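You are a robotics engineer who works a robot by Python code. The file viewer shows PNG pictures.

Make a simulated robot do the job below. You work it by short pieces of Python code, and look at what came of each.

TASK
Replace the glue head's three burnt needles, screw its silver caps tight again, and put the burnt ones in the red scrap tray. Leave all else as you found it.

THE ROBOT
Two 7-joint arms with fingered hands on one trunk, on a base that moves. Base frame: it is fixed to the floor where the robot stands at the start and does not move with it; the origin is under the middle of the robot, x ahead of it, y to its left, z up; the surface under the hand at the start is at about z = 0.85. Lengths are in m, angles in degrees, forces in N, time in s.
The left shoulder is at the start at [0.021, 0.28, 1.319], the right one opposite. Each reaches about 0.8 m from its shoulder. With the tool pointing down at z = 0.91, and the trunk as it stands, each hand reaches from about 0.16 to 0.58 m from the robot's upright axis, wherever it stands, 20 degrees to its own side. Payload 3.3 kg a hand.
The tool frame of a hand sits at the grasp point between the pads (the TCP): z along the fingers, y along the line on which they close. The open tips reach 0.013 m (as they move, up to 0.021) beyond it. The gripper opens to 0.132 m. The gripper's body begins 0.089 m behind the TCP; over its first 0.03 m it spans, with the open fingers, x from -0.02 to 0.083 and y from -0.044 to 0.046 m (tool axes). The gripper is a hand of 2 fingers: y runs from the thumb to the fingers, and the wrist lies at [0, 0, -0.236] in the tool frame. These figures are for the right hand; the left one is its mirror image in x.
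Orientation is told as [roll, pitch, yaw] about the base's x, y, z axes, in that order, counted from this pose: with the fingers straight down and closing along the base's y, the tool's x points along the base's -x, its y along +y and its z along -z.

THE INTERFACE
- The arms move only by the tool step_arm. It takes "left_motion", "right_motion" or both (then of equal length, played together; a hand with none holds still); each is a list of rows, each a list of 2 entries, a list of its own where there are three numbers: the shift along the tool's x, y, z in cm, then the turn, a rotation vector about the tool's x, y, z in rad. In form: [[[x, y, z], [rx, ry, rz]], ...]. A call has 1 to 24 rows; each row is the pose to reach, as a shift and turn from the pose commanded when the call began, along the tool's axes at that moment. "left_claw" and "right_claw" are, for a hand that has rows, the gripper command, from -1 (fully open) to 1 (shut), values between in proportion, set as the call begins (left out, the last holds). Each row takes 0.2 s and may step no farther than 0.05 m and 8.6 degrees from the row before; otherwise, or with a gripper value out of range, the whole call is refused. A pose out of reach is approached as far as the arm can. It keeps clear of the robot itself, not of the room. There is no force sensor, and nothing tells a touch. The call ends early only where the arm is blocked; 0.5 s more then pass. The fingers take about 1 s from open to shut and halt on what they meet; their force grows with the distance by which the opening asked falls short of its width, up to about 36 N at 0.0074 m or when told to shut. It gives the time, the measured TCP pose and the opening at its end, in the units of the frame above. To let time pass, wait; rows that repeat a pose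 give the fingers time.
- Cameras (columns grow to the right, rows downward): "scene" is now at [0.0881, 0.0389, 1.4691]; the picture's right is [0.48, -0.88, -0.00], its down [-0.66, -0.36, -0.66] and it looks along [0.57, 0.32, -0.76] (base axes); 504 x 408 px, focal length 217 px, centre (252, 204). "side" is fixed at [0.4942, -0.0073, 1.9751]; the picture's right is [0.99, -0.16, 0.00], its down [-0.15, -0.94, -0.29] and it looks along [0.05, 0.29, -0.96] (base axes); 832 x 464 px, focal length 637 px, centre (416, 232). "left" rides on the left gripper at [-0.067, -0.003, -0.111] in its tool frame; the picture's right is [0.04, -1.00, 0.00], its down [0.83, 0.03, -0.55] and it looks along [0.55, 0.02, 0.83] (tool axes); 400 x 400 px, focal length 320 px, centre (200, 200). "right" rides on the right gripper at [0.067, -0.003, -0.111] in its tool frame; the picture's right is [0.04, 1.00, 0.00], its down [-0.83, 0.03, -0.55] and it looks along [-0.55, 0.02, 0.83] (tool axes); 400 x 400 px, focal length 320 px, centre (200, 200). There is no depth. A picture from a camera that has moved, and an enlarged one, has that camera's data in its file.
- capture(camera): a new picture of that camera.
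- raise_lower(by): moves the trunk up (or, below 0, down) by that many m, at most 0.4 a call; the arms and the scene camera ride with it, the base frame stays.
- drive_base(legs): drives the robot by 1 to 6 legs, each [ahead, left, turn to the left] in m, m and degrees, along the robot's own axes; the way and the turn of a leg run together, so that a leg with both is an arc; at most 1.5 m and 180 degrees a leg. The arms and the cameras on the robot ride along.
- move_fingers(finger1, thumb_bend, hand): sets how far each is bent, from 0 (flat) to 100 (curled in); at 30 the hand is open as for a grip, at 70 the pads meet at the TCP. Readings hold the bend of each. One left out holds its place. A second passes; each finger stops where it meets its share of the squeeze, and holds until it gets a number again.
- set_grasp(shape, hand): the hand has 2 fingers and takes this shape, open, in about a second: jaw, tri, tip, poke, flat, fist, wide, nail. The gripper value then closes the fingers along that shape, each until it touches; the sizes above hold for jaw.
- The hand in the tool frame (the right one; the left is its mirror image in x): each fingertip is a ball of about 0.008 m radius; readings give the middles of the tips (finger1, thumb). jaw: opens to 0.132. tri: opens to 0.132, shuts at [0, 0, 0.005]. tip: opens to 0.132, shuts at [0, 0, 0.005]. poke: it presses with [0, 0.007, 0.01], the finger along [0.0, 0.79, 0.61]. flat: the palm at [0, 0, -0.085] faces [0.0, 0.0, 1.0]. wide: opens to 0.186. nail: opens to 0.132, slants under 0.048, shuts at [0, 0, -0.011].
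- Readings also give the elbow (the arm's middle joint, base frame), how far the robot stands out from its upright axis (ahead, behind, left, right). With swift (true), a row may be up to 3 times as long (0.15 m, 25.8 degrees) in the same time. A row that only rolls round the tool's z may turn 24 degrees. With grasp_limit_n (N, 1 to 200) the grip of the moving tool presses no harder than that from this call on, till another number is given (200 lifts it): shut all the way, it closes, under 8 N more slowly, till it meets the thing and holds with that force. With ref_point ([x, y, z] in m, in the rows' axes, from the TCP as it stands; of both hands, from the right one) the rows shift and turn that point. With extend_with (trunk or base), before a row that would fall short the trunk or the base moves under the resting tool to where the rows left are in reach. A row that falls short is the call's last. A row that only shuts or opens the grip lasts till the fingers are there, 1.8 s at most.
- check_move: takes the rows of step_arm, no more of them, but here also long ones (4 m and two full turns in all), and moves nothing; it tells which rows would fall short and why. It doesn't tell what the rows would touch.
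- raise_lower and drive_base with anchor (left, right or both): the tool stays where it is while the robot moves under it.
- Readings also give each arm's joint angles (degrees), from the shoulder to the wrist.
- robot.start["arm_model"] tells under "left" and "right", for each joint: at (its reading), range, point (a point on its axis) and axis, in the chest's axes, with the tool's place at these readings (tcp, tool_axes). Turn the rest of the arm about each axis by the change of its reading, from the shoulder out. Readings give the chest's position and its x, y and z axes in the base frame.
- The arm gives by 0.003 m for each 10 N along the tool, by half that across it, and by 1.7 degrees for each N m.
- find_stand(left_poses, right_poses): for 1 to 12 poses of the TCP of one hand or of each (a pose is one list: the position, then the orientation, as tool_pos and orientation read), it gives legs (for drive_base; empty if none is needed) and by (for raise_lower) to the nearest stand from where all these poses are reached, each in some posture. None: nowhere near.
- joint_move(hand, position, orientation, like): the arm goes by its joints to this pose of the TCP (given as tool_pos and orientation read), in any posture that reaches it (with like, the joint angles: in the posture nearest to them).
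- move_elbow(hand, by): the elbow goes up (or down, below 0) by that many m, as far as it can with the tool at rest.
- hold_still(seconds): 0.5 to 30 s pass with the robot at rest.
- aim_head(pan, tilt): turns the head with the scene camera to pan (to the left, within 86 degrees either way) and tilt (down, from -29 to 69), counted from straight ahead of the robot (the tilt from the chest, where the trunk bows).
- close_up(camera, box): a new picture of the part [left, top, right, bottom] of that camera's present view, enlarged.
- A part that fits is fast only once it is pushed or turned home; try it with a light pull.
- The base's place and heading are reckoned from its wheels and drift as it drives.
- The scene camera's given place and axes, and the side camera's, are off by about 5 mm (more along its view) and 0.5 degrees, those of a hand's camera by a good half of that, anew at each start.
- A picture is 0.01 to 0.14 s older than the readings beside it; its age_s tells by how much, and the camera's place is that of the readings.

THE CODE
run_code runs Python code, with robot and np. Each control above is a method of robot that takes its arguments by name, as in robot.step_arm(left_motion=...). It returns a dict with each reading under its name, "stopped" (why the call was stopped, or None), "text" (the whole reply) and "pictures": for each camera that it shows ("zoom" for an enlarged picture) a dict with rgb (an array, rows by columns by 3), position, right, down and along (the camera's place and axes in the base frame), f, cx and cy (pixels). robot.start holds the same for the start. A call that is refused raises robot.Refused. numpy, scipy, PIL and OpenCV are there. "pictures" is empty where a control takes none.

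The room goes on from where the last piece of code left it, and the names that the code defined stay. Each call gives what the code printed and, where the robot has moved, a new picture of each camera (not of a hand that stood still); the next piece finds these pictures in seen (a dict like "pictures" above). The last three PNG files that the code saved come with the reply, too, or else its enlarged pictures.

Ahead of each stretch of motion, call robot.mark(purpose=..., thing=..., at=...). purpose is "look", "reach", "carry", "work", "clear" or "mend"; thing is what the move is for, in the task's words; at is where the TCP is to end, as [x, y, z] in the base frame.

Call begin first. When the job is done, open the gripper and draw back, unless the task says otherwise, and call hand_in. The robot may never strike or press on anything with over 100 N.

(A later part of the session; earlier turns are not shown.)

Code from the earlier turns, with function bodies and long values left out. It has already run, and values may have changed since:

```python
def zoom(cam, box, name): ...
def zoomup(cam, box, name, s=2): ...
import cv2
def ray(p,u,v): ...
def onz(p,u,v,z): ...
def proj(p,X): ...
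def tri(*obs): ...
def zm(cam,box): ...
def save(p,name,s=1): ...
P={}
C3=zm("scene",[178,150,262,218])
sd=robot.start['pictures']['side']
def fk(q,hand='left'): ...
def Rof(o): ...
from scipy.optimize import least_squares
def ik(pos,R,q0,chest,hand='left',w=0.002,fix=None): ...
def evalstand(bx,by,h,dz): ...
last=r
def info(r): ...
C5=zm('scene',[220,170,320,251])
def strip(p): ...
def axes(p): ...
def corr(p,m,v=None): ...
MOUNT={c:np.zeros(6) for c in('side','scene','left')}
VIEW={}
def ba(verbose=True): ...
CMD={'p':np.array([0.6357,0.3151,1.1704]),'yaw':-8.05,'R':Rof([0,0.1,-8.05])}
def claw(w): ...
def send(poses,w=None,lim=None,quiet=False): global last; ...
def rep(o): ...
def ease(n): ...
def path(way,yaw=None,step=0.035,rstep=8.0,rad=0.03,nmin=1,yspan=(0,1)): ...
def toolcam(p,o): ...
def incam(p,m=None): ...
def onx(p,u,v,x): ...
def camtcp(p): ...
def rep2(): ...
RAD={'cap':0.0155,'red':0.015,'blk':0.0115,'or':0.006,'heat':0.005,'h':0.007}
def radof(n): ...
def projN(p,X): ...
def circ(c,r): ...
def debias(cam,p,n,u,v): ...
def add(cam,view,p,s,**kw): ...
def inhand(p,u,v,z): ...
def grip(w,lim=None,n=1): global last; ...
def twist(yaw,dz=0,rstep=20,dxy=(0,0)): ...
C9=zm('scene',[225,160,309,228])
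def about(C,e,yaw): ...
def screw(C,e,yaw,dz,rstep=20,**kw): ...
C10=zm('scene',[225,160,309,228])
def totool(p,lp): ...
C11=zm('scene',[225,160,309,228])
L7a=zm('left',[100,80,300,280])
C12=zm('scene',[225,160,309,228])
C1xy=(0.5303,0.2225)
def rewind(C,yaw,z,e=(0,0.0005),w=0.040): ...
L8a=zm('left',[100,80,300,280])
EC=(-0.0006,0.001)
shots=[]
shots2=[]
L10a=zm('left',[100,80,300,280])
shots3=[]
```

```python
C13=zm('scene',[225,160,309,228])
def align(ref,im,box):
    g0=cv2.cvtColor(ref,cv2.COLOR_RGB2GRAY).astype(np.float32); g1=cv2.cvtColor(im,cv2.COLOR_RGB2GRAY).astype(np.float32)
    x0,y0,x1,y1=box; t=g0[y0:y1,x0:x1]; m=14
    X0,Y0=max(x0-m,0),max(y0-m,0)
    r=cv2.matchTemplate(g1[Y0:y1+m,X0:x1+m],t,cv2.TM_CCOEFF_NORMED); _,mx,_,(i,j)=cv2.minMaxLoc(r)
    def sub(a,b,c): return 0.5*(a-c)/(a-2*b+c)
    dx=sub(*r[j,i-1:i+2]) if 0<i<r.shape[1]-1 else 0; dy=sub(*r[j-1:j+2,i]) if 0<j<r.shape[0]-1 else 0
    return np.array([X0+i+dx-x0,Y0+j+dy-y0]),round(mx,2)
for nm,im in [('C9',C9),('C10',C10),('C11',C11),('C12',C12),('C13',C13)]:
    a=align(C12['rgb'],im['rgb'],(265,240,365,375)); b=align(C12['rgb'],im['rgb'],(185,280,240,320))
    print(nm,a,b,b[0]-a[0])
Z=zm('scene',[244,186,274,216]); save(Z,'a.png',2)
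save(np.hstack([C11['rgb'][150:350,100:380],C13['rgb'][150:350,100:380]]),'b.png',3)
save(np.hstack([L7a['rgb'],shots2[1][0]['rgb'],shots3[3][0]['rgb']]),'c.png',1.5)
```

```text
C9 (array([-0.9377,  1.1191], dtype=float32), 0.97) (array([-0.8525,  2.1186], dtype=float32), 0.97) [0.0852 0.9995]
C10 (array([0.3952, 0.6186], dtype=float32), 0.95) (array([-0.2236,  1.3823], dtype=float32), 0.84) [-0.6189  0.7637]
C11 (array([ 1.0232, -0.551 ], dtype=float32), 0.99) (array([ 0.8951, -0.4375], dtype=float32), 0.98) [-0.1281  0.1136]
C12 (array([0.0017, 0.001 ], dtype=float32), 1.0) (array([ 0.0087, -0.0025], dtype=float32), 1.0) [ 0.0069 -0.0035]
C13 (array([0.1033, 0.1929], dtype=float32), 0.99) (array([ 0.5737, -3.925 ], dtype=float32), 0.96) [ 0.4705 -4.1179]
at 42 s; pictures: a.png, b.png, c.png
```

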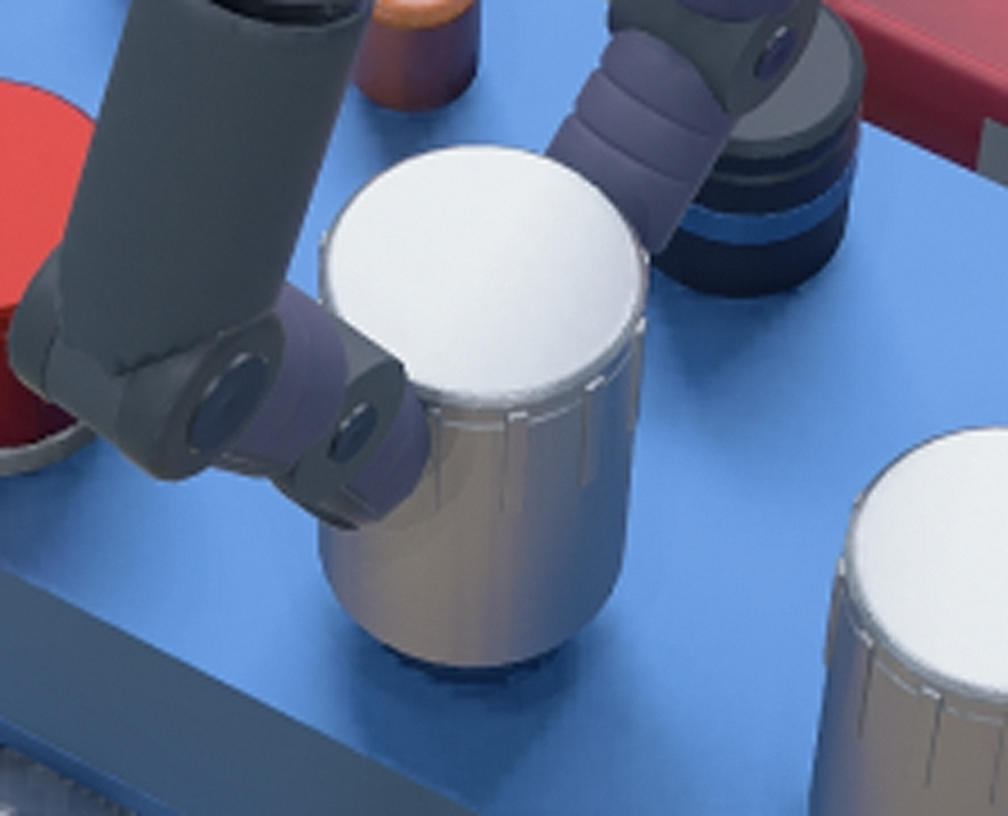

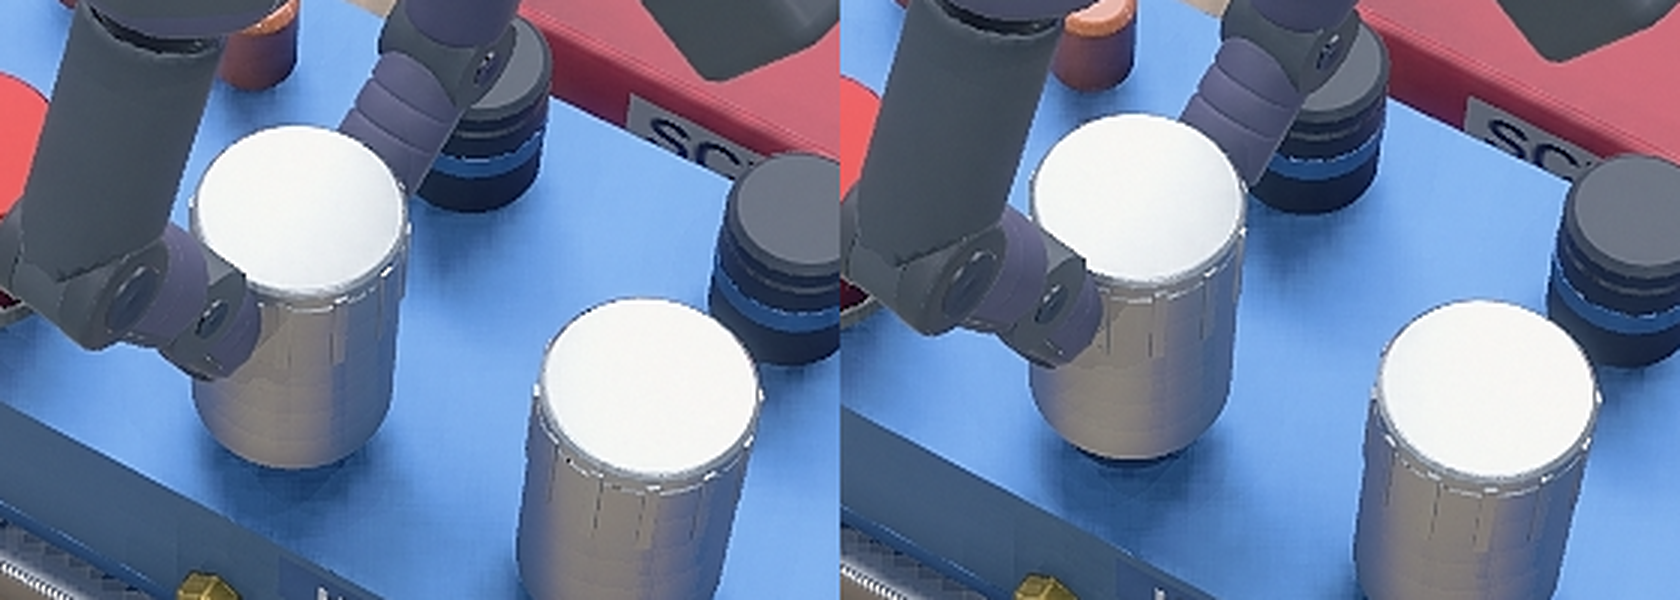

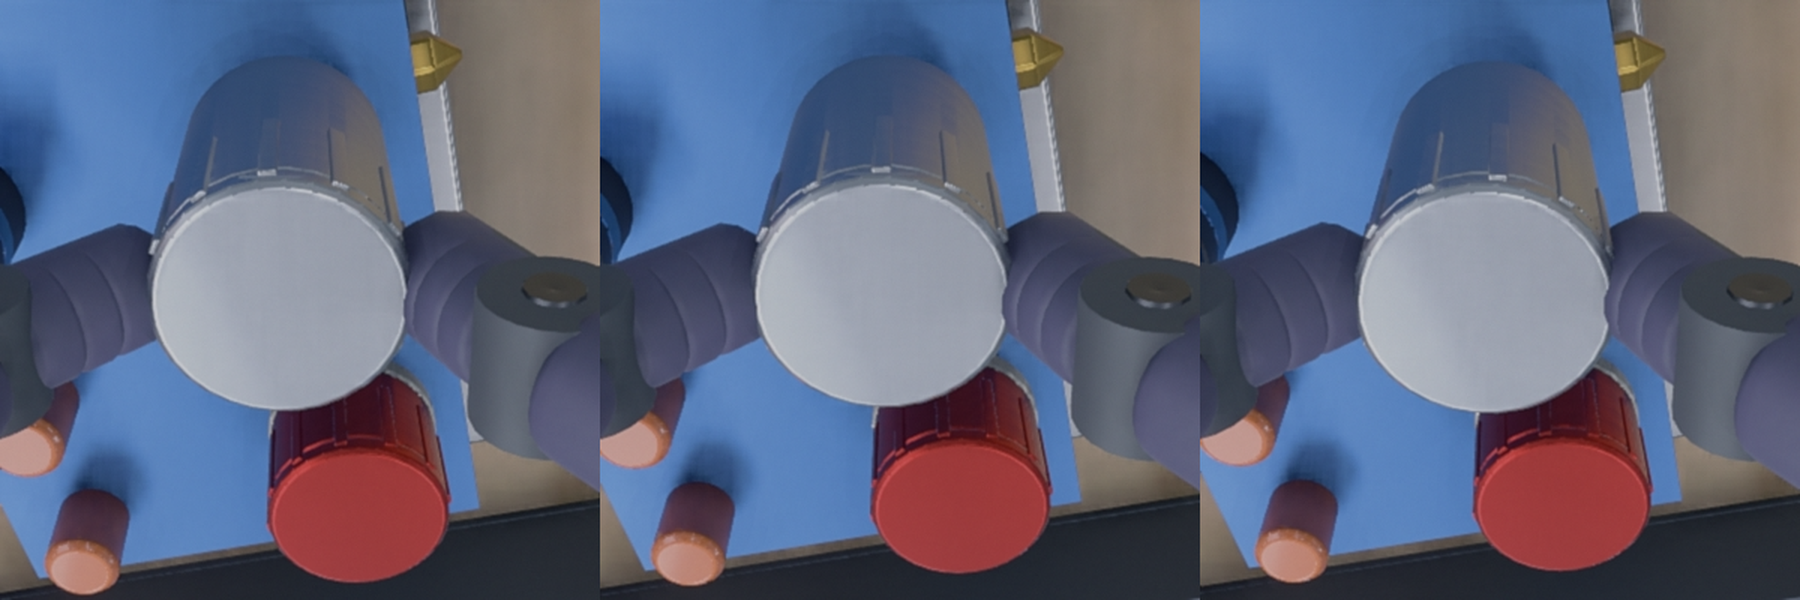

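```python
allsh=shots+shots2+shots3
ref=shots2[1][2]['rgb']
for i,s in enumerate(allsh):
    im=s[2]['rgb']
    a=align(ref,im,(300,215,450,385)); b=align(ref,im,(170,285,235,325)); 
    print(i,[404,484,569,654,734,814,899,984][i],a,b,b[0]-a[0])
save(np.hstack([s[2]['rgb'][100:350,100:300] for s in allsh]),'a.png',1.2)
```

```text
0 404 (array([-0.8864, -3.211 ], dtype=float32), 0.96) (array([-2.2917, -0.1288], dtype=float32), 0.97) [-1.4053  3.0822]
1 484 (array([-1.3764, -2.0831], dtype=float32), 1.0) (array([-1.8735,  0.0919], dtype=float32), 0.98) [-0.4971  2.175 ]
2 569 (array([-1.5428,  2.9004], dtype=float32), 0.97) (array([-1.5437,  3.286 ], dtype=float32), 0.97) [-0.0009  0.3856]
3 654 (array([0.0018, 0.0002], dtype=float32), 1.0) (array([0.0002, 0.0006], dtype=float32), 1.0) [-0.0016  0.0004]
4 734 (array([-1.0536, -2.9583], dtype=float32), 0.96) (array([-2.3165, -3.2004], dtype=float32), 0.98) [-1.2629 -0.2421]
5 814 (array([-0.275 ,  0.7945], dtype=float32), 1.0) (array([-0.6075, -0.5593], dtype=float32), 0.98) [-0.3324 -1.3537]
6 899 (array([ 0.589 , -1.8911], dtype=float32), 0.98) (array([-0.3147, -3.9146], dtype=float32), 0.98) [-0.9037 -2.0235]
7 984 (array([ 0.2621, -7.7818], dtype=float32), 1.0) (array([-0.712, -9.851], dtype=float32), 0.98) [-0.9742 -2.0692]
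at 42 s; pictures: a.png
```

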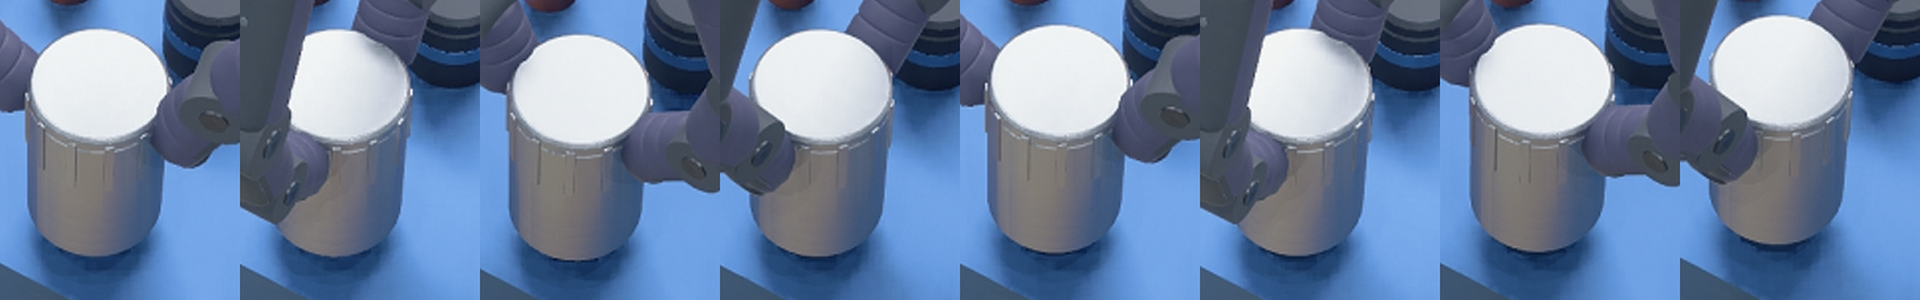

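```python
from scipy.ndimage import map_coordinates, gaussian_filter
def edgefit(p,c0,r0,sign=-1,band=4,mask=None,show=None,chan=None,its=3,fixr=False,sig=0.8):
    """fit a level circle at height c0[2] to the strongest edge; sign -1: bright inside. returns centre, radius, inliers"""
    im=p['rgb'].astype(float); g=gaussian_filter(im.mean(2) if chan is None else im@np.array(chan),sig)
    c=np.array(c0,float); r=r0
    for it in range(its):
        e=projN(p,circ(c,r)); cc=proj(p,c)
        tg=np.roll(e,-1,0)-np.roll(e,1,0); n=np.stack([tg[:,1],-tg[:,0]],1); n/=np.linalg.norm(n,axis=1)[:,None]
        n*=np.sign(((e-cc)*n).sum(1))[:,None]
        b=band if it==0 else max(2.,band/2)
        s=np.arange(-b,b+.01,0.25); q=e[:,None,:]+s[None,:,None]*n[:,None,:]
        v=map_coordinates(g,[q[...,1]-.5,q[...,0]-.5],order=1,mode='nearest'); d=np.gradient(v,axis=1)
        d=np.abs(d) if sign==0 else d*sign
        k=d.argmax(1); ok=(k>0)&(k<len(s)-1)&(d.max(1)>0.25*np.median(d.max(1)))
        ok&=(e[:,0]>2)&(e[:,1]>2)&(e[:,0]<g.shape[1]-2)&(e[:,1]<g.shape[0]-2)
        if mask is not None: ok&=mask(e,n)
        pe=q[np.arange(len(k)),k][ok]
        W=np.array([onz(p,u,v_,c[2])[:2] for u,v_ in pe])
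        sc_=np.linalg.norm(c-p['position'])/p['f']
        sol=least_squares(lambda x:(np.linalg.norm(W-x[:2],axis=1)-(r0 if fixr else x[2]))/sc_,[c[0],c[1],r],loss='cauchy',f_scale=0.5,x_scale=1e-3)
        c[:2]=sol.x[:2]; r=r0 if fixr else sol.x[2]; inl=np.abs(sol.fun)<1
    if show is not None:
        for (u,v_),i in zip(pe,inl): cv2.circle(show[0],(int(u*show[1]),int(v_*show[1])),1,(0,255,0) if i else (255,0,0),-1)
    return c,r,int(inl.sum())
def big(p,s): return cv2.resize(p['rgb'],None,fx=s,fy=s,interpolation=cv2.INTER_CUBIC)
outs=[]
for i,s in enumerate(allsh):
    p=corr(s[2],MOUNT['scene']); im=big(p,1)
    c2,r2,n2=edgefit(p,P['cap2'],0.0155,band=8,show=(im,1))
    c1,r1,n1=edgefit(p,P['cap1']+[0,0,0.004]+(c2-P['cap2']),0.0155,band=8,show=(im,1))
    c1=c1-(c2-P['cap2']); o_=p['position']; d=c1-o_
    k=((P['cap1']-o_)[:2]@d[:2])/(d[:2]@d[:2]); X=o_+k*d
    print([404,484,569,654,734,814,899,984][i],np.round((X-P['cap1'])*1000,2),round(r1*1000,2),round(r2*1000,2),n1,n2)
    outs.append(im)
for a,s in [(0,C5),(104,C9),(219,C10),(324,C11),(324,C12),(984,C13)]:
    p=corr(s,MOUNT['scene'])
    c2,r2,n2=edgefit(p,P['cap2'],0.0155,band=5)
    c1,r1,n1=edgefit(p,P['cap1']+[0,0,0.002]+(c2-P['cap2']),0.0155,band=5)
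    c1=c1-(c2-P['cap2']); o_=p['position']; d=c1-o_
    k=((P['cap1']-o_)[:2]@d[:2])/(d[:2]@d[:2]); X=o_+k*d
    print(a,np.round((X-P['cap1'])*1000,2),round(r1*1000,2),round(r2*1000,2),n1,n2)
save(np.vstack([np.hstack(outs[:4]),np.hstack(outs[4:])]),'a.png',0.9)
```

```text
404 [-0.15  0.23  2.35] 15.96 16.02 66 56
484 [-0.09  0.13  2.84] 15.99 16.03 42 69
569 [-0.12  0.18  3.26] 15.98 16.0 63 68
654 [-0.1   0.16  3.83] 16.01 16.03 59 68
734 [-0.2   0.3   4.06] 16.03 16.02 65 55
814 [-0.05  0.07  4.66] 16.08 16.02 37 68
899 [-0.1   0.15  5.03] 16.04 16.02 65 63
984 [-0.11  0.17  5.62] 16.07 16.03 60 71
0 [-0.13  0.19  0.  ] 16.09 16.16 69 70
104 [-0.21  0.31  0.77] 16.0 16.09 72 66
219 [-0.18  0.28  1.18] 16.1 16.07 69 69
324 [-0.13  0.2   1.99] 16.07 16.09 68 68
324 [-0.1   0.15  2.02] 16.07 16.11 65 72
984 [-0.13  0.2   5.69] 16.22 16.07 64 72
at 42 s; pictures: a.png
```

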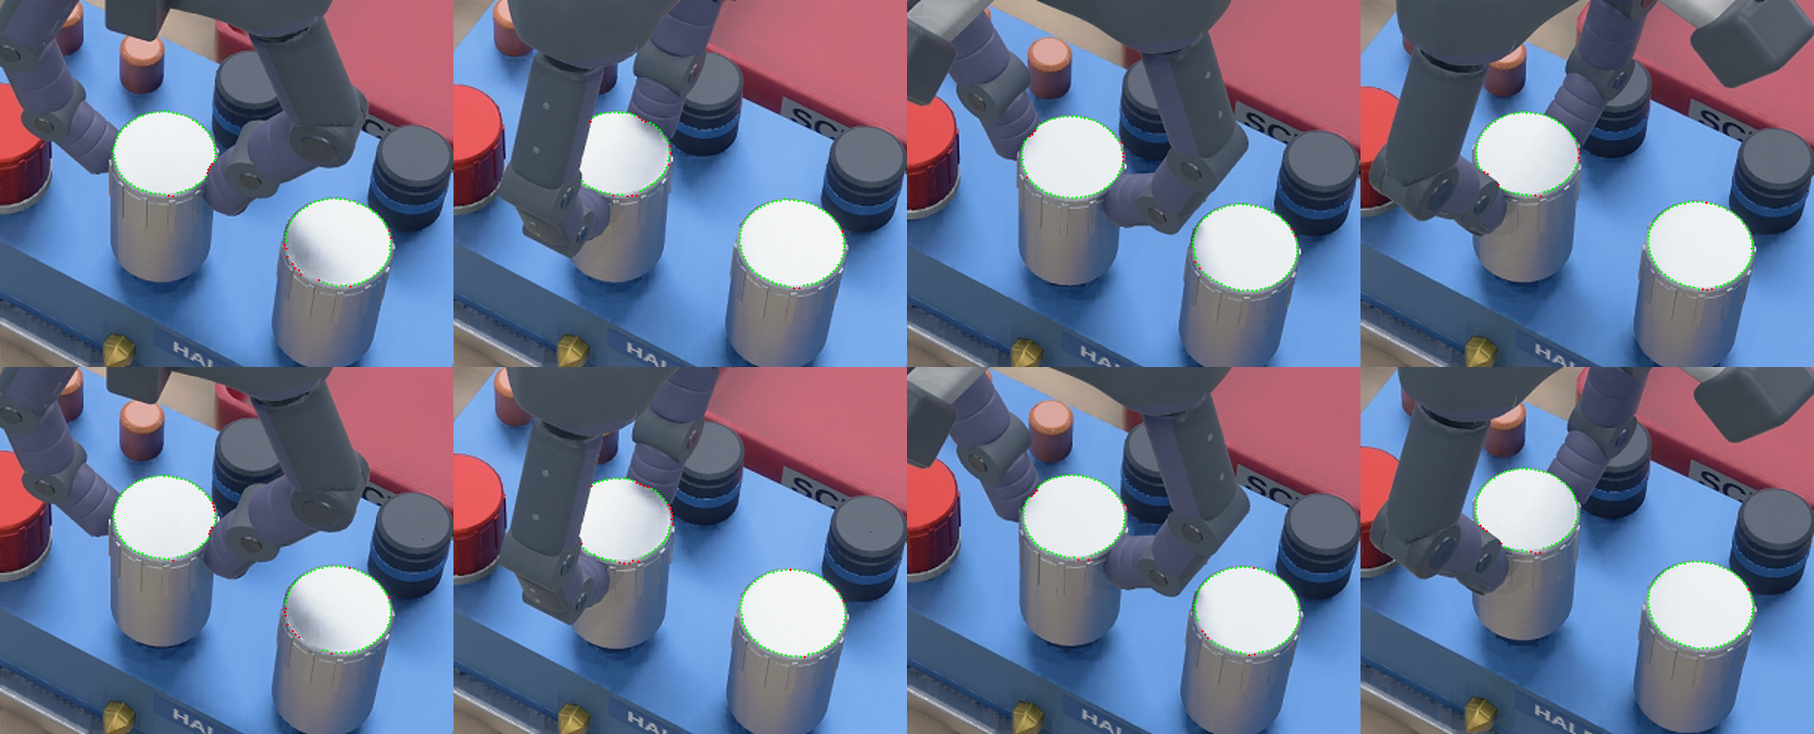

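```python
def capheight(k,ref,guess=0.003,p=None):
    """height of cap k above its tight height, from the scene camera, against the neighbour ref"""
    if p is None:
        uv=proj(corr(robot.capture(camera='scene')['pictures']['scene'],MOUNT['scene']),(P[k]+P[ref])/2)
        p=zm('scene',[int(uv[0]-30),int(uv[1]-22),int(uv[0]+30),int(uv[1]+27)])
    p=corr(p,MOUNT['scene'])
    c2,r2,n2=edgefit(p,P[ref],0.016,band=8)
    c1,r1,n1=edgefit(p,P[k]+[0,0,guess]+(c2-P[ref]),0.016,band=8)
    c1=c1-(c2-P[ref]); o_=p['position']; d=c1-o_
    kk=((P[k]-o_)[:2]@d[:2])/(d[:2]@d[:2]); X=o_+kk*d
    print('  ',k,'rise mm',np.round((X-P[k])*1000,2),'r',round(r1*1000,2),round(r2*1000,2),n1,n2)
    return (X-P[k])[2]
rewind(C1xy,-65,0.9595)
grip(0)
shots4=[]; tot=984; y0=-65
for y,dz in [(15,0.004),(95,0.0005),(180,0.0005),(265,0.0005)]:
    screw(C1xy,EC,y,dz); t=rep2(); tot+=y-y0; y0=y
    shots4.append((zm('left',[100,80,300,280]),zm('left',[0,0,400,400]),zm('scene',[240,180,290,221])))
    h=capheight('cap1','cap2',0.007,shots4[-1][2]); print(tot,'expected',tot/180+0.15)
    if h*1000>tot/180+1.2: print('free'); break
save(np.hstack([s[0]['rgb'] for s in shots4]),'a.png',1)
save(np.hstack([s[2]['rgb'] for s in shots4]),'b.png',1)
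```

```text
t 46.5 cmd [0.5298 0.2223 0.9595] -65.0 | err mm [-1.2  0.5  0.4] ori [-0.2, 0.0, -64.9] w 0.0398 tips [[0.0003, 0.0278, 0.0055], [0.0006, -0.0281, 0.0042]] q [105.9, 37.6, -126.9, 115.5, -60.2, -0.1, -163.1]
t 48.3 cmd [0.5298 0.2223 0.9595] -65.0 | err mm [-1.   0.8 -0.1] ori [-0.1, 0.0, -64.6] w 0.0294 tips [[-0.0005, 0.0228, 0.0046], [0.0011, -0.0192, 0.0039]] q [105.8, 37.6, -126.9, 115.5, -60.2, -0.3, -162.8]
t 49.8 cmd [0.53   0.2214 0.9635] 15.0 | err mm [-0.9  0.4 -2.1] ori [0.0, 0.1, 15.0] w 0.0291 tips [[0.0005, 0.0216, 0.0049], [-0.0001, -0.0204, 0.0038]] q [101.8, 39.2, -121.0, 114.9, -64.8, -1.7, -84.2]
  cam-derived err mm [-1.5 -0.5 -3.8] ori [ 0.09  0.07 14.9 ]
   cap1 rise mm [-0.18  0.28  5.93] r 15.96 16.02 65 54
1064 expected 6.061111111111112
t 51.5 cmd [0.5313 0.222  0.964 ] 95.0 | err mm [-0.2 -0.3  1.6] ori [-0.1, -0.2, 95.4] w 0.0286 tips [[0.0005, 0.0216, 0.0049], [-0.0004, -0.0197, 0.004]] q [99.4, 41.0, -114.6, 114.8, -70.3, -1.7, -4.7]
  cam-derived err mm [-1.6 -1.4  0.5] ori [-0.05 -0.03 95.18]
   cap1 rise mm [ 0.27 -0.41 10.92] r 16.27 16.02 41 69
1144 expected 6.5055555555555555
free
at 51 s; pictures: scene, left, side, a.png, b.png
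```

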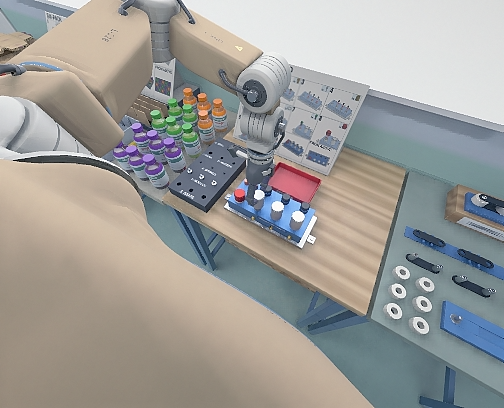

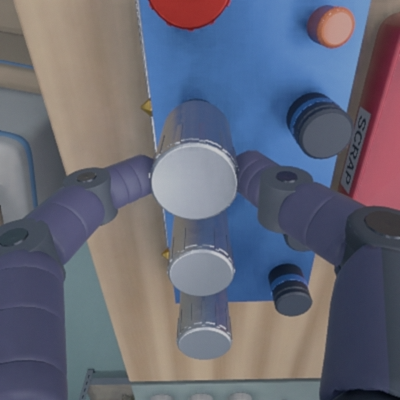

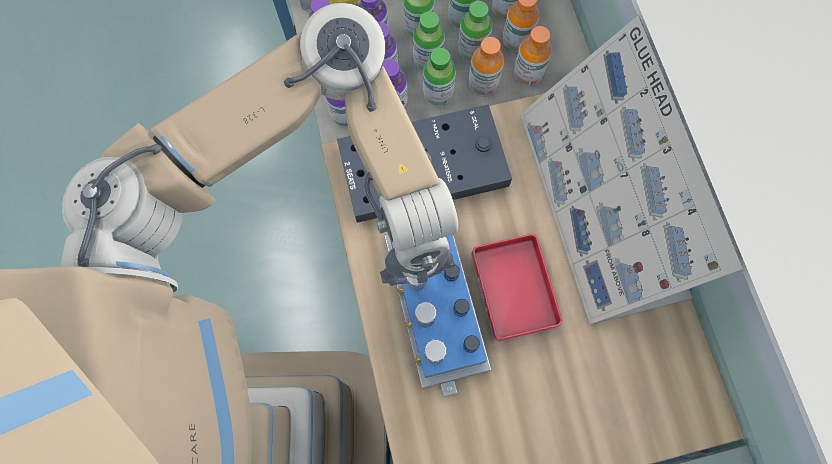

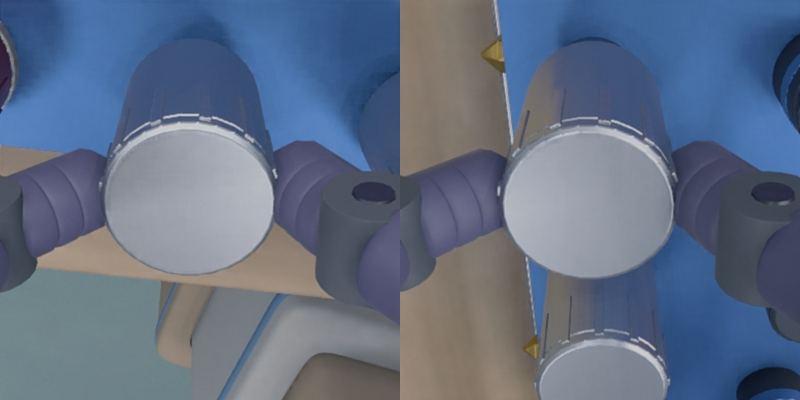

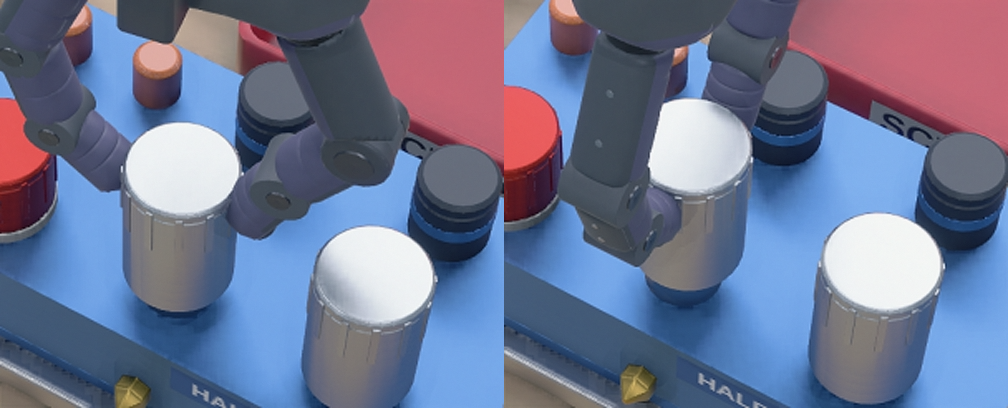

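```python
RAD['cap']=0.016
ba(['cap1','cap2','cap3','cornerFL','n3tip','n3col','h3','peg3'])
sdc=corr(sd,MOUNT['side'])
for nm,uv,z in [('tray RB',(511,179),0.8907),('tray RF',(355,215),0.8907),('scrap LF',(472,248),0.883),('scrap LB',(537,234),0.883),('scrap RB',(563,325),0.883),('scrap RF',(496,340),0.883),('plate LB',(449,220),0.86),('board L',(523,114),0.85),('board R',(590,323),0.85),('spot',(490,213),0.85)]:
    print(nm,onz(sdc,*uv,z))
p=corr(shots4[-1][2],MOUNT['scene']); im=big(p,2)
ctop=P['cap1']+[0,0,0.0109]
for L_,col in [(0.05,(255,0,0)),(0.054,(0,255,0))]:
    for u,v in projN(p,circ(ctop-[0,0,L_],0.0165))[::2]: cv2.circle(im,(int(u*2),int(v*2)),1,col,-1)
for u,v in projN(p,circ(ctop,0.016))[::2]: cv2.circle(im,(int(u*2),int(v*2)),1,(255,0,0),-1)
for u,v in projN(p,circ([ctop[0],ctop[1],0.902],0.012))[::2]: cv2.circle(im,(int(u*2),int(v*2)),1,(255,255,0),-1)
save(im,'a.png')
# table height from the tray's vertical edge
p=corr(C3,MOUNT['scene'],VIEW['c0']); top=onz(p,470/2,695/2,P['h3'][2]); o_,d=ray(p,483/2,776/2); k=((top-o_)[:2]@d[:2])/(d[:2]@d[:2]); print('tray edge',top,o_+k*d)
```

```text
rms 0.6012023237487586 worst [('s0', 'n3tip', np.float64(1.8)), ('l2', 'red', np.float64(1.5)), ('c0', 'n3col', np.float64(1.5)), ('l1', 'or2', np.float64(1.4)), ('l0', 'red', np.float64(1.3)), ('c1', 'or1', np.float64(1.2))]
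side [-1.0604 -0.1339  5.7941 -1.7417 -1.4408 -1.0613] +- [2.9474 3.0258 2.7292 2.8414 2.856  3.1686]
scene [  2.9434   1.1952  -2.171  -19.2253   5.0458   0.7079] +- [2.0648 1.8943 1.8916 2.6091 3.0537 2.862 ]
left [ 0.8113  2.6101  3.5511 -4.5032  1.9586  0.87  ] +- [0.3244 0.7278 1.0294 1.6389 1.943  2.7535]
cap1 [0.5298 0.2224 0.9594] +- [0.2 0.2 1.3]
cap2 [0.5349 0.1609 0.9594] +- [0.3 0.3 1.3]
cap3 [0.5402 0.0994 0.9595] +- [0.5 0.4 1.3]
cornerFL [0.4978 0.3145 0.903 ] +- [0.4 0.4 1.4]
h3 [0.4669 0.3904 0.891 ] +- [0.6 0.6 1.5]
n3col [0.5245 0.3957 0.8998] +- [0.6 0.6 1.5]
n3tip [0.5247 0.3957 0.91  ] +- [0.6 0.6 1.4]
peg3 [0.5822 0.4003 0.8971] +- [0.6 0.6 1.5]
tray RB [0.7302 0.3875 0.8907]
tray RF [0.4418 0.3645 0.8907]
scrap LF [0.6375 0.2733 0.883 ]
scrap LB [0.7563 0.2802 0.883 ]
scrap RB [0.7655 0.1147 0.883 ]
scrap RF [0.6478 0.108  0.883 ]
plate LB [0.6088 0.3381 0.86  ]
board L [0.7894 0.5312 0.85  ]
board R [0.8215 0.1142 0.85  ]
spot [0.6871 0.3424 0.85  ]
tray edge [0.4414 0.3619 0.891 ] [0.4409 0.3625 0.853 ]
at 51 s; pictures: a.png
```

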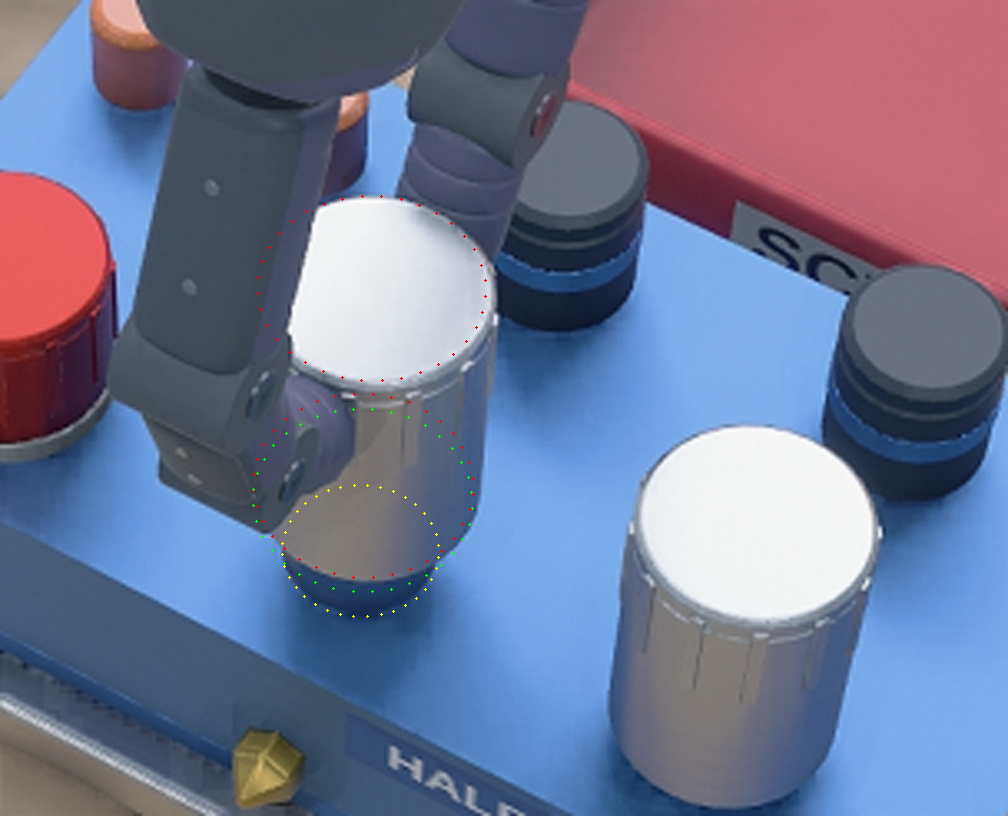

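```python
PARK=np.array([0.680,0.330])
robot.mark(purpose="carry", thing="first silver cap, to a free spot on the table", at=[0.680,0.330,0.896])
x,y,z=CMD['p']; CAPOFF1=CMD['p'].copy()
pp=path([[x,y,1.012]],step=0.015)
send(pp); rep2()
L11a=zm('left',[100,20,300,220]); save(L11a,'a.png',2)
L11f=zm('left',[0,0,400,400])
C14=zm('scene',[243,188,273,218]); save(C14,'b.png',2)
```

```text
t 53.7 cmd [0.5313 0.222  1.012 ] 95.0 | err mm [-0.8 -0.1  1.7] ori [-0.2, -0.1, 95.1] w 0.0286 tips [[0.0005, 0.0216, 0.0049], [-0.0004, -0.0197, 0.004]] q [108.3, 41.2, -115.5, 118.3, -71.9, 5.3, -2.0]
  cam-derived err mm [-1.2 -0.7  0.8] ori [-0.12 -0.11 95.07]
at 54 s; pictures: scene, left, side, a.png, b.png
```

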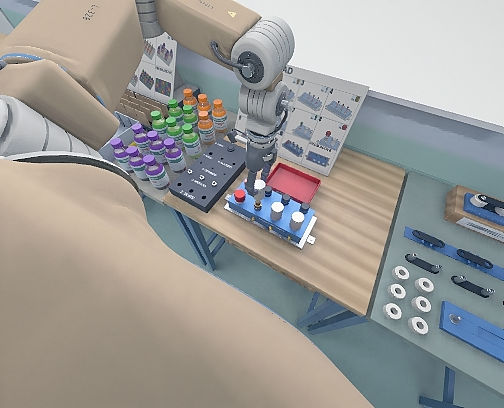

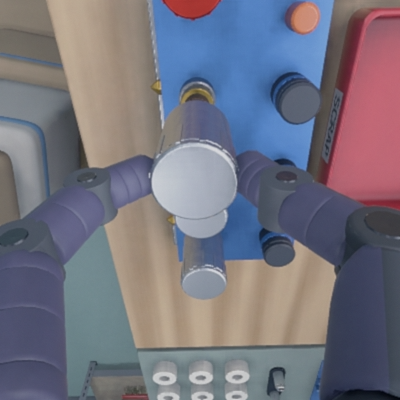

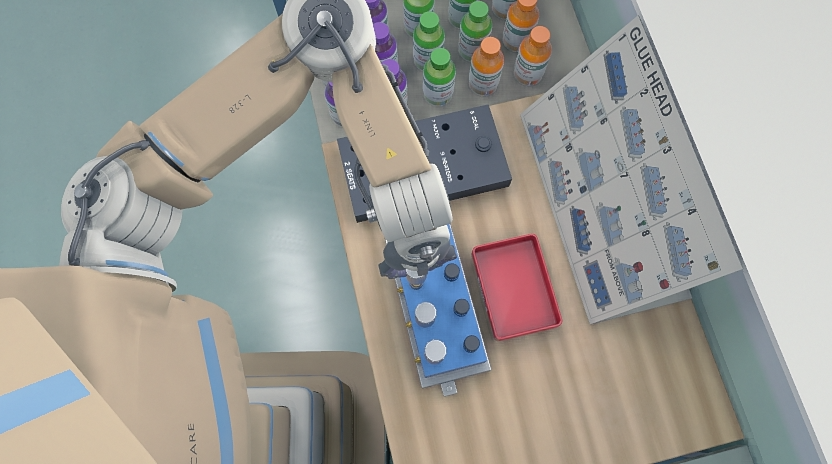

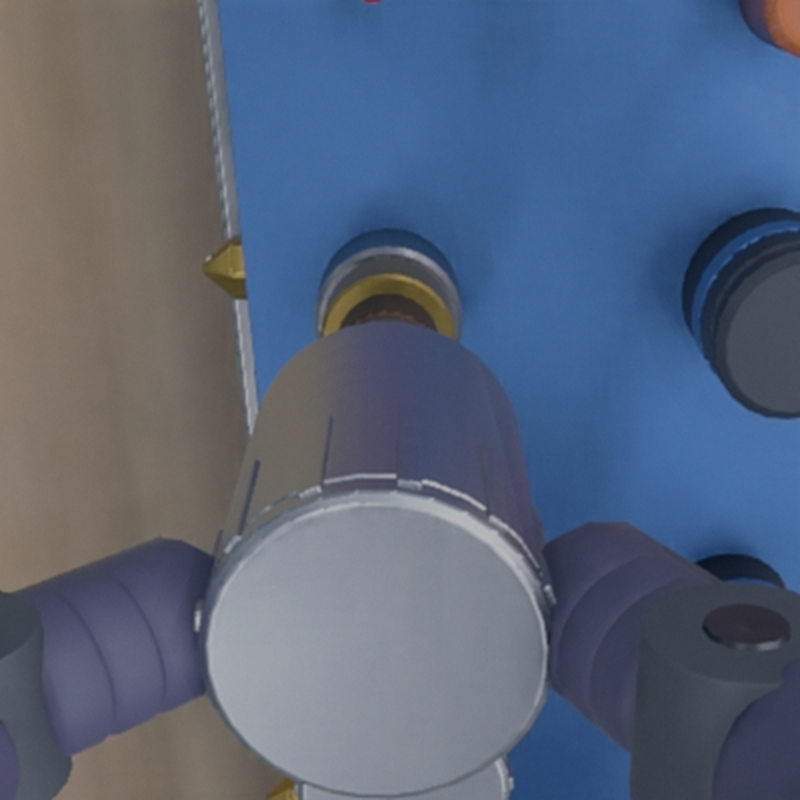

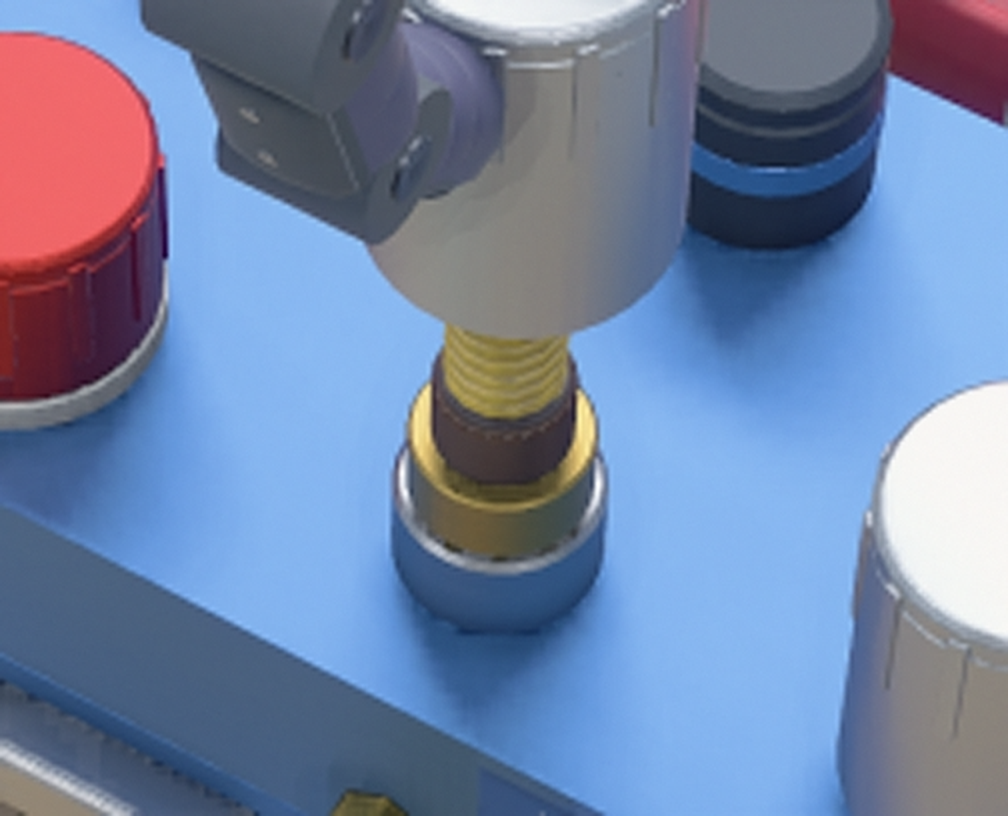

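```python
pp=path([[x+0.02,y+0.015,1.022],[PARK[0],PARK[1],1.01],[PARK[0],PARK[1],0.899]],rad=[0.02,0.05])
print(len(pp))
send(pp); rep2()
L12a=zm('left',[100,40,300,240]); save(L12a,'a.png',2)
L12f=zm('left',[0,0,400,400])
C15=zm('scene',[243,188,273,218]); save(C15,'b.png',2)
S5=zm('side',[385,255,455,305]); save(S5,'c.png',1.5)
```

```text
11
t 56.7 cmd [0.68  0.33  0.899] 95.0 | err mm [0.  1.1 1.2] ori [-0.2, -0.1, 95.1] w 0.0285 tips [[0.0005, 0.0216, 0.0049], [-0.0004, -0.0197, 0.004]] q [88.6, 31.2, -126.4, 53.1, -57.6, 19.9, -48.7]
  cam-derived err mm [-0.3 -1.8 -0.2] ori [-0.05 -0.05 95.09]
at 57 s; pictures: scene, left, side, a.png, b.png, c.png
```

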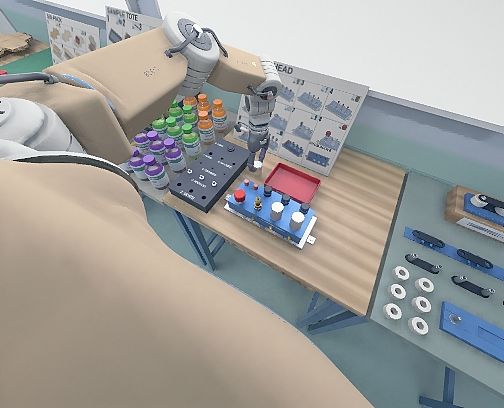

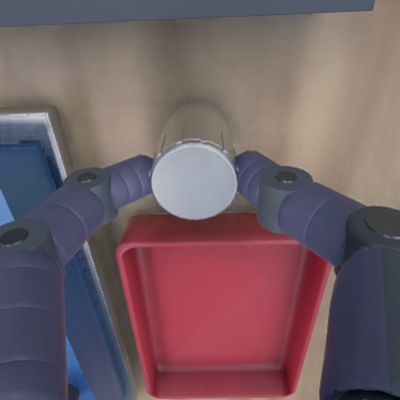

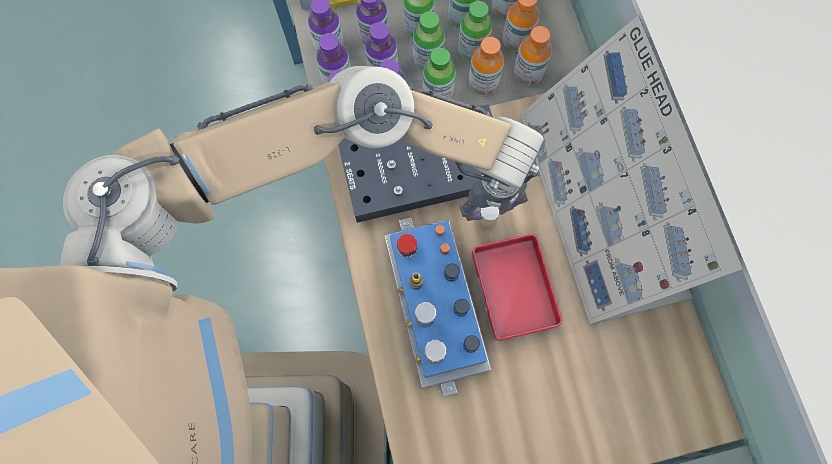

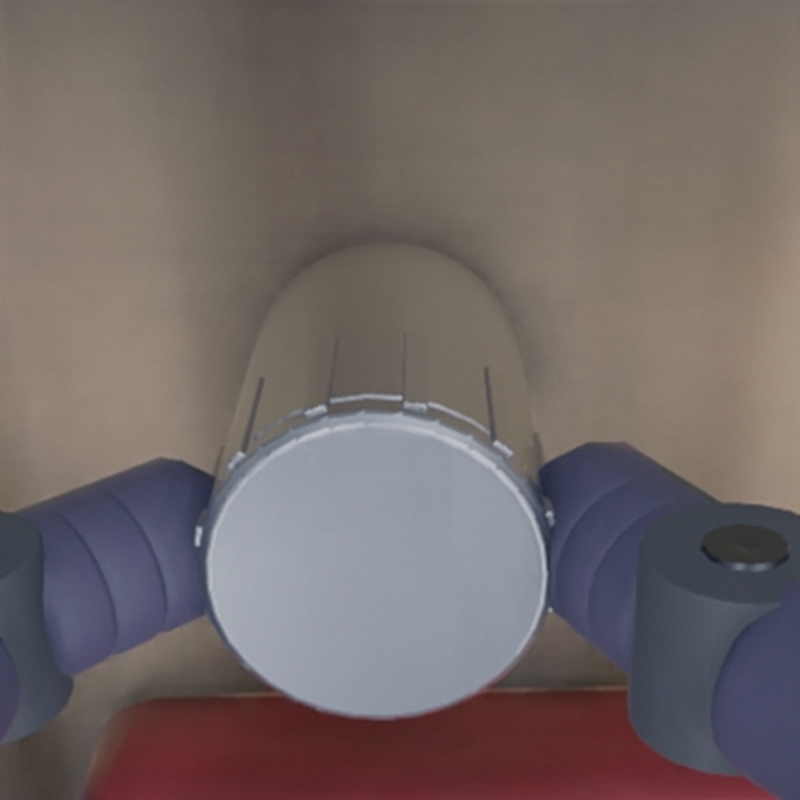

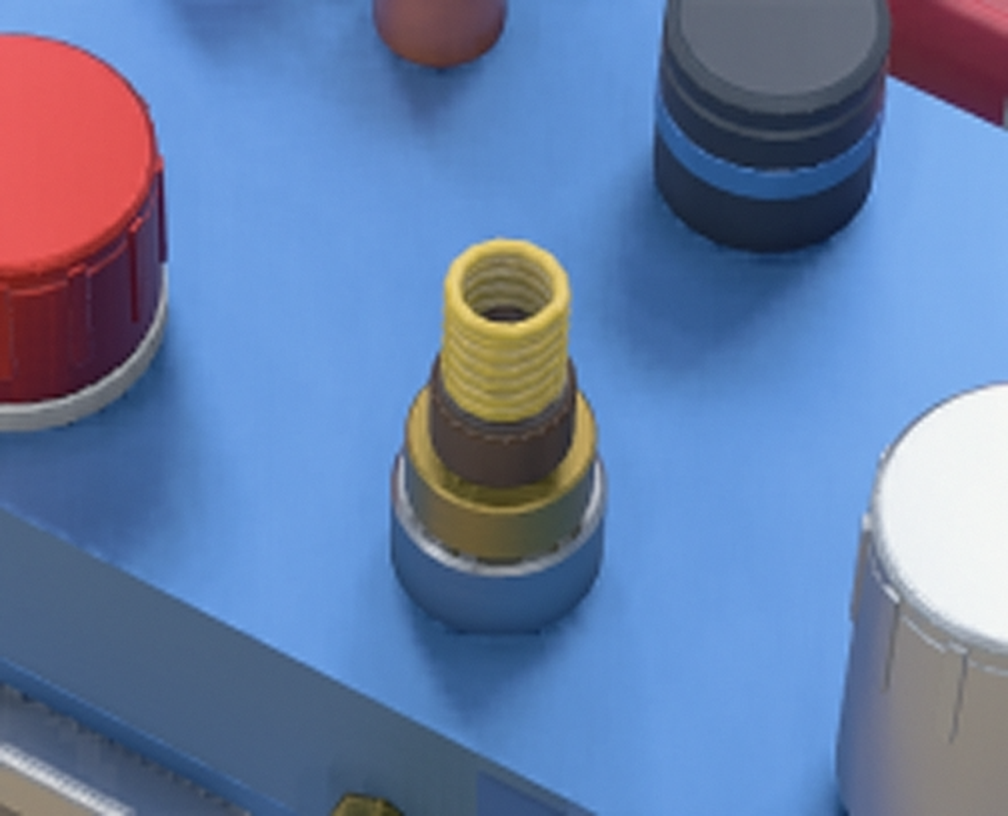

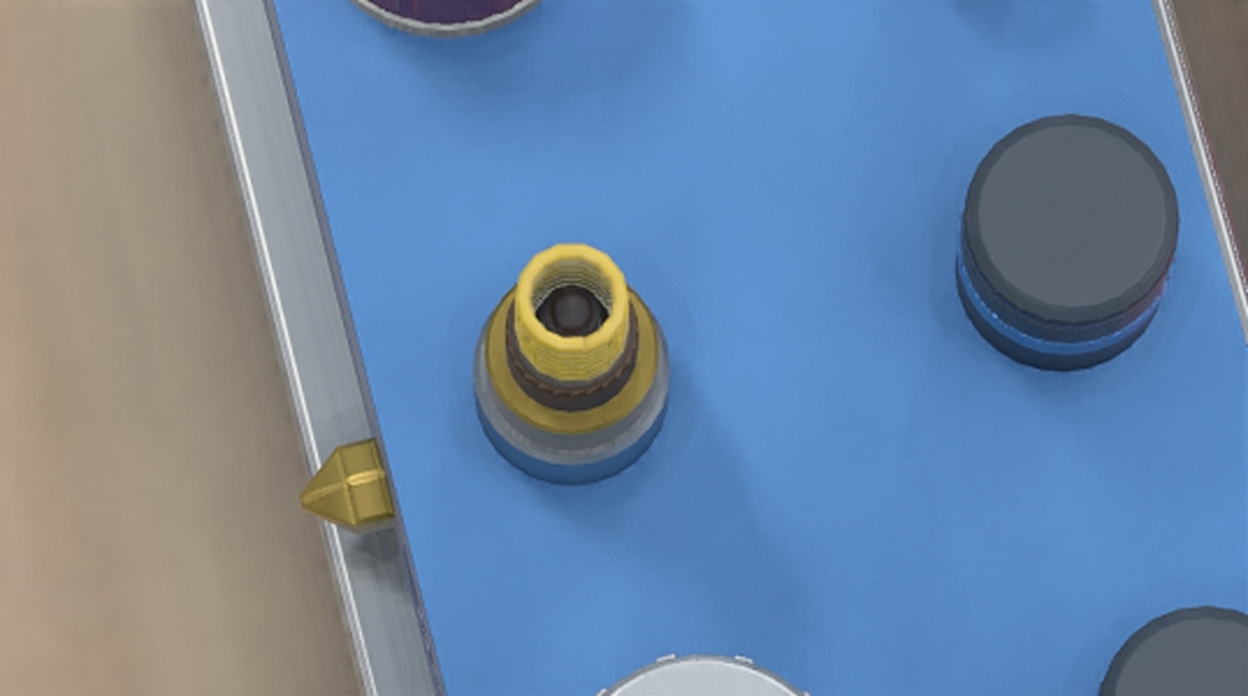

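```python
def scene_local(p,ref,r0=0.016,band=8,sign=-1):
    """scene picture with its pose shifted so that the known disc ref lands right"""
    p=corr(p,MOUNT['scene']); c,r_,n=edgefit(p,P[ref],r0,band=band,sign=sign); q=dict(p); q['position']=p['position']-(c-P[ref]); return q
C16=zm('scene',[240,180,290,221]); q=scene_local(C16,'cap2'); sh=q['position']-corr(C16,MOUNT['scene'])['position']; print(sh)
p=corr(C15,MOUNT['scene']); p['position']=p['position']+sh
ax=P['cap1'][:2]; dirh=(p['position'][:2]-ax); dirh/=np.linalg.norm(dirh)
from scipy.optimize import brentq
for nm,rp,v in [('boss bot',106.5,633),('boss top',106.5,577),('seat bot',96,561),('seat top',96,516),('col bot',74,486),('col top',74,436),('spr bot',63,421),('spr top',0,288)]:
    z=0.93
    for it in range(3):
        dist=(np.array([*ax,z])-p['position'])@p['along']; r_=rp/2*dist/p['f']
        z=brentq(lambda z:proj(p,[*(ax+dirh*r_),z])[1]-v/2,0.85,1.0)
    print(nm,round(r_*1000,2),round(z,4),2*proj(p,[*(ax+dirh*r_),z]))
send([(CMD['p']+[0,0,-0.002],95),(CMD['p']+[0,0,-0.0036],95)]); rep2()
L13a=zm('left',[100,40,300,240]); L13f=zm('left',[0,0,400,400])
print(align(L12a['rgb'],L13a['rgb'],(110,190,270,350)), align(L12f['rgb'],L13f['rgb'],(125,345,300,385)))
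save(np.hstack([L12a['rgb'],L13a['rgb']]),'a.png',1.5)
```

```text
[0.0002 0.0002 0.    ]
boss bot 11.95 0.9041 [494.1259 633.    ]
boss top 11.78 0.9155 [496.5255 577.    ]
seat bot 10.6 0.9169 [497.2111 561.    ]
seat top 10.48 0.9258 [499.1393 516.    ]
col bot 8.05 0.9281 [500.4247 486.    ]
col top 7.95 0.9377 [502.5672 436.    ]
spr bot 6.76 0.9388 [503.2099 421.    ]
spr top 0.0 0.9539 [508.9089 288.    ]
t 57.4 cmd [0.68   0.33   0.8954] 95 | err mm [-0.6 -0.2  0.9] ori [-0.1, -0.1, 95.1] w 0.0285 tips [[0.0005, 0.0216, 0.0049], [-0.0004, -0.0197, 0.004]] q [88.0, 31.0, -126.5, 52.6, -57.2, 19.9, -48.7]
  cam-derived err mm [-1.4 -2.5 -0.4] ori [ 0.08  0.01 95.05]
(array([-0.0201,  0.0058], dtype=float32), 1.0) (array([0.4491, 4.3682], dtype=float32), 0.97)
at 57 s; pictures: scene, left, side, a.png
```

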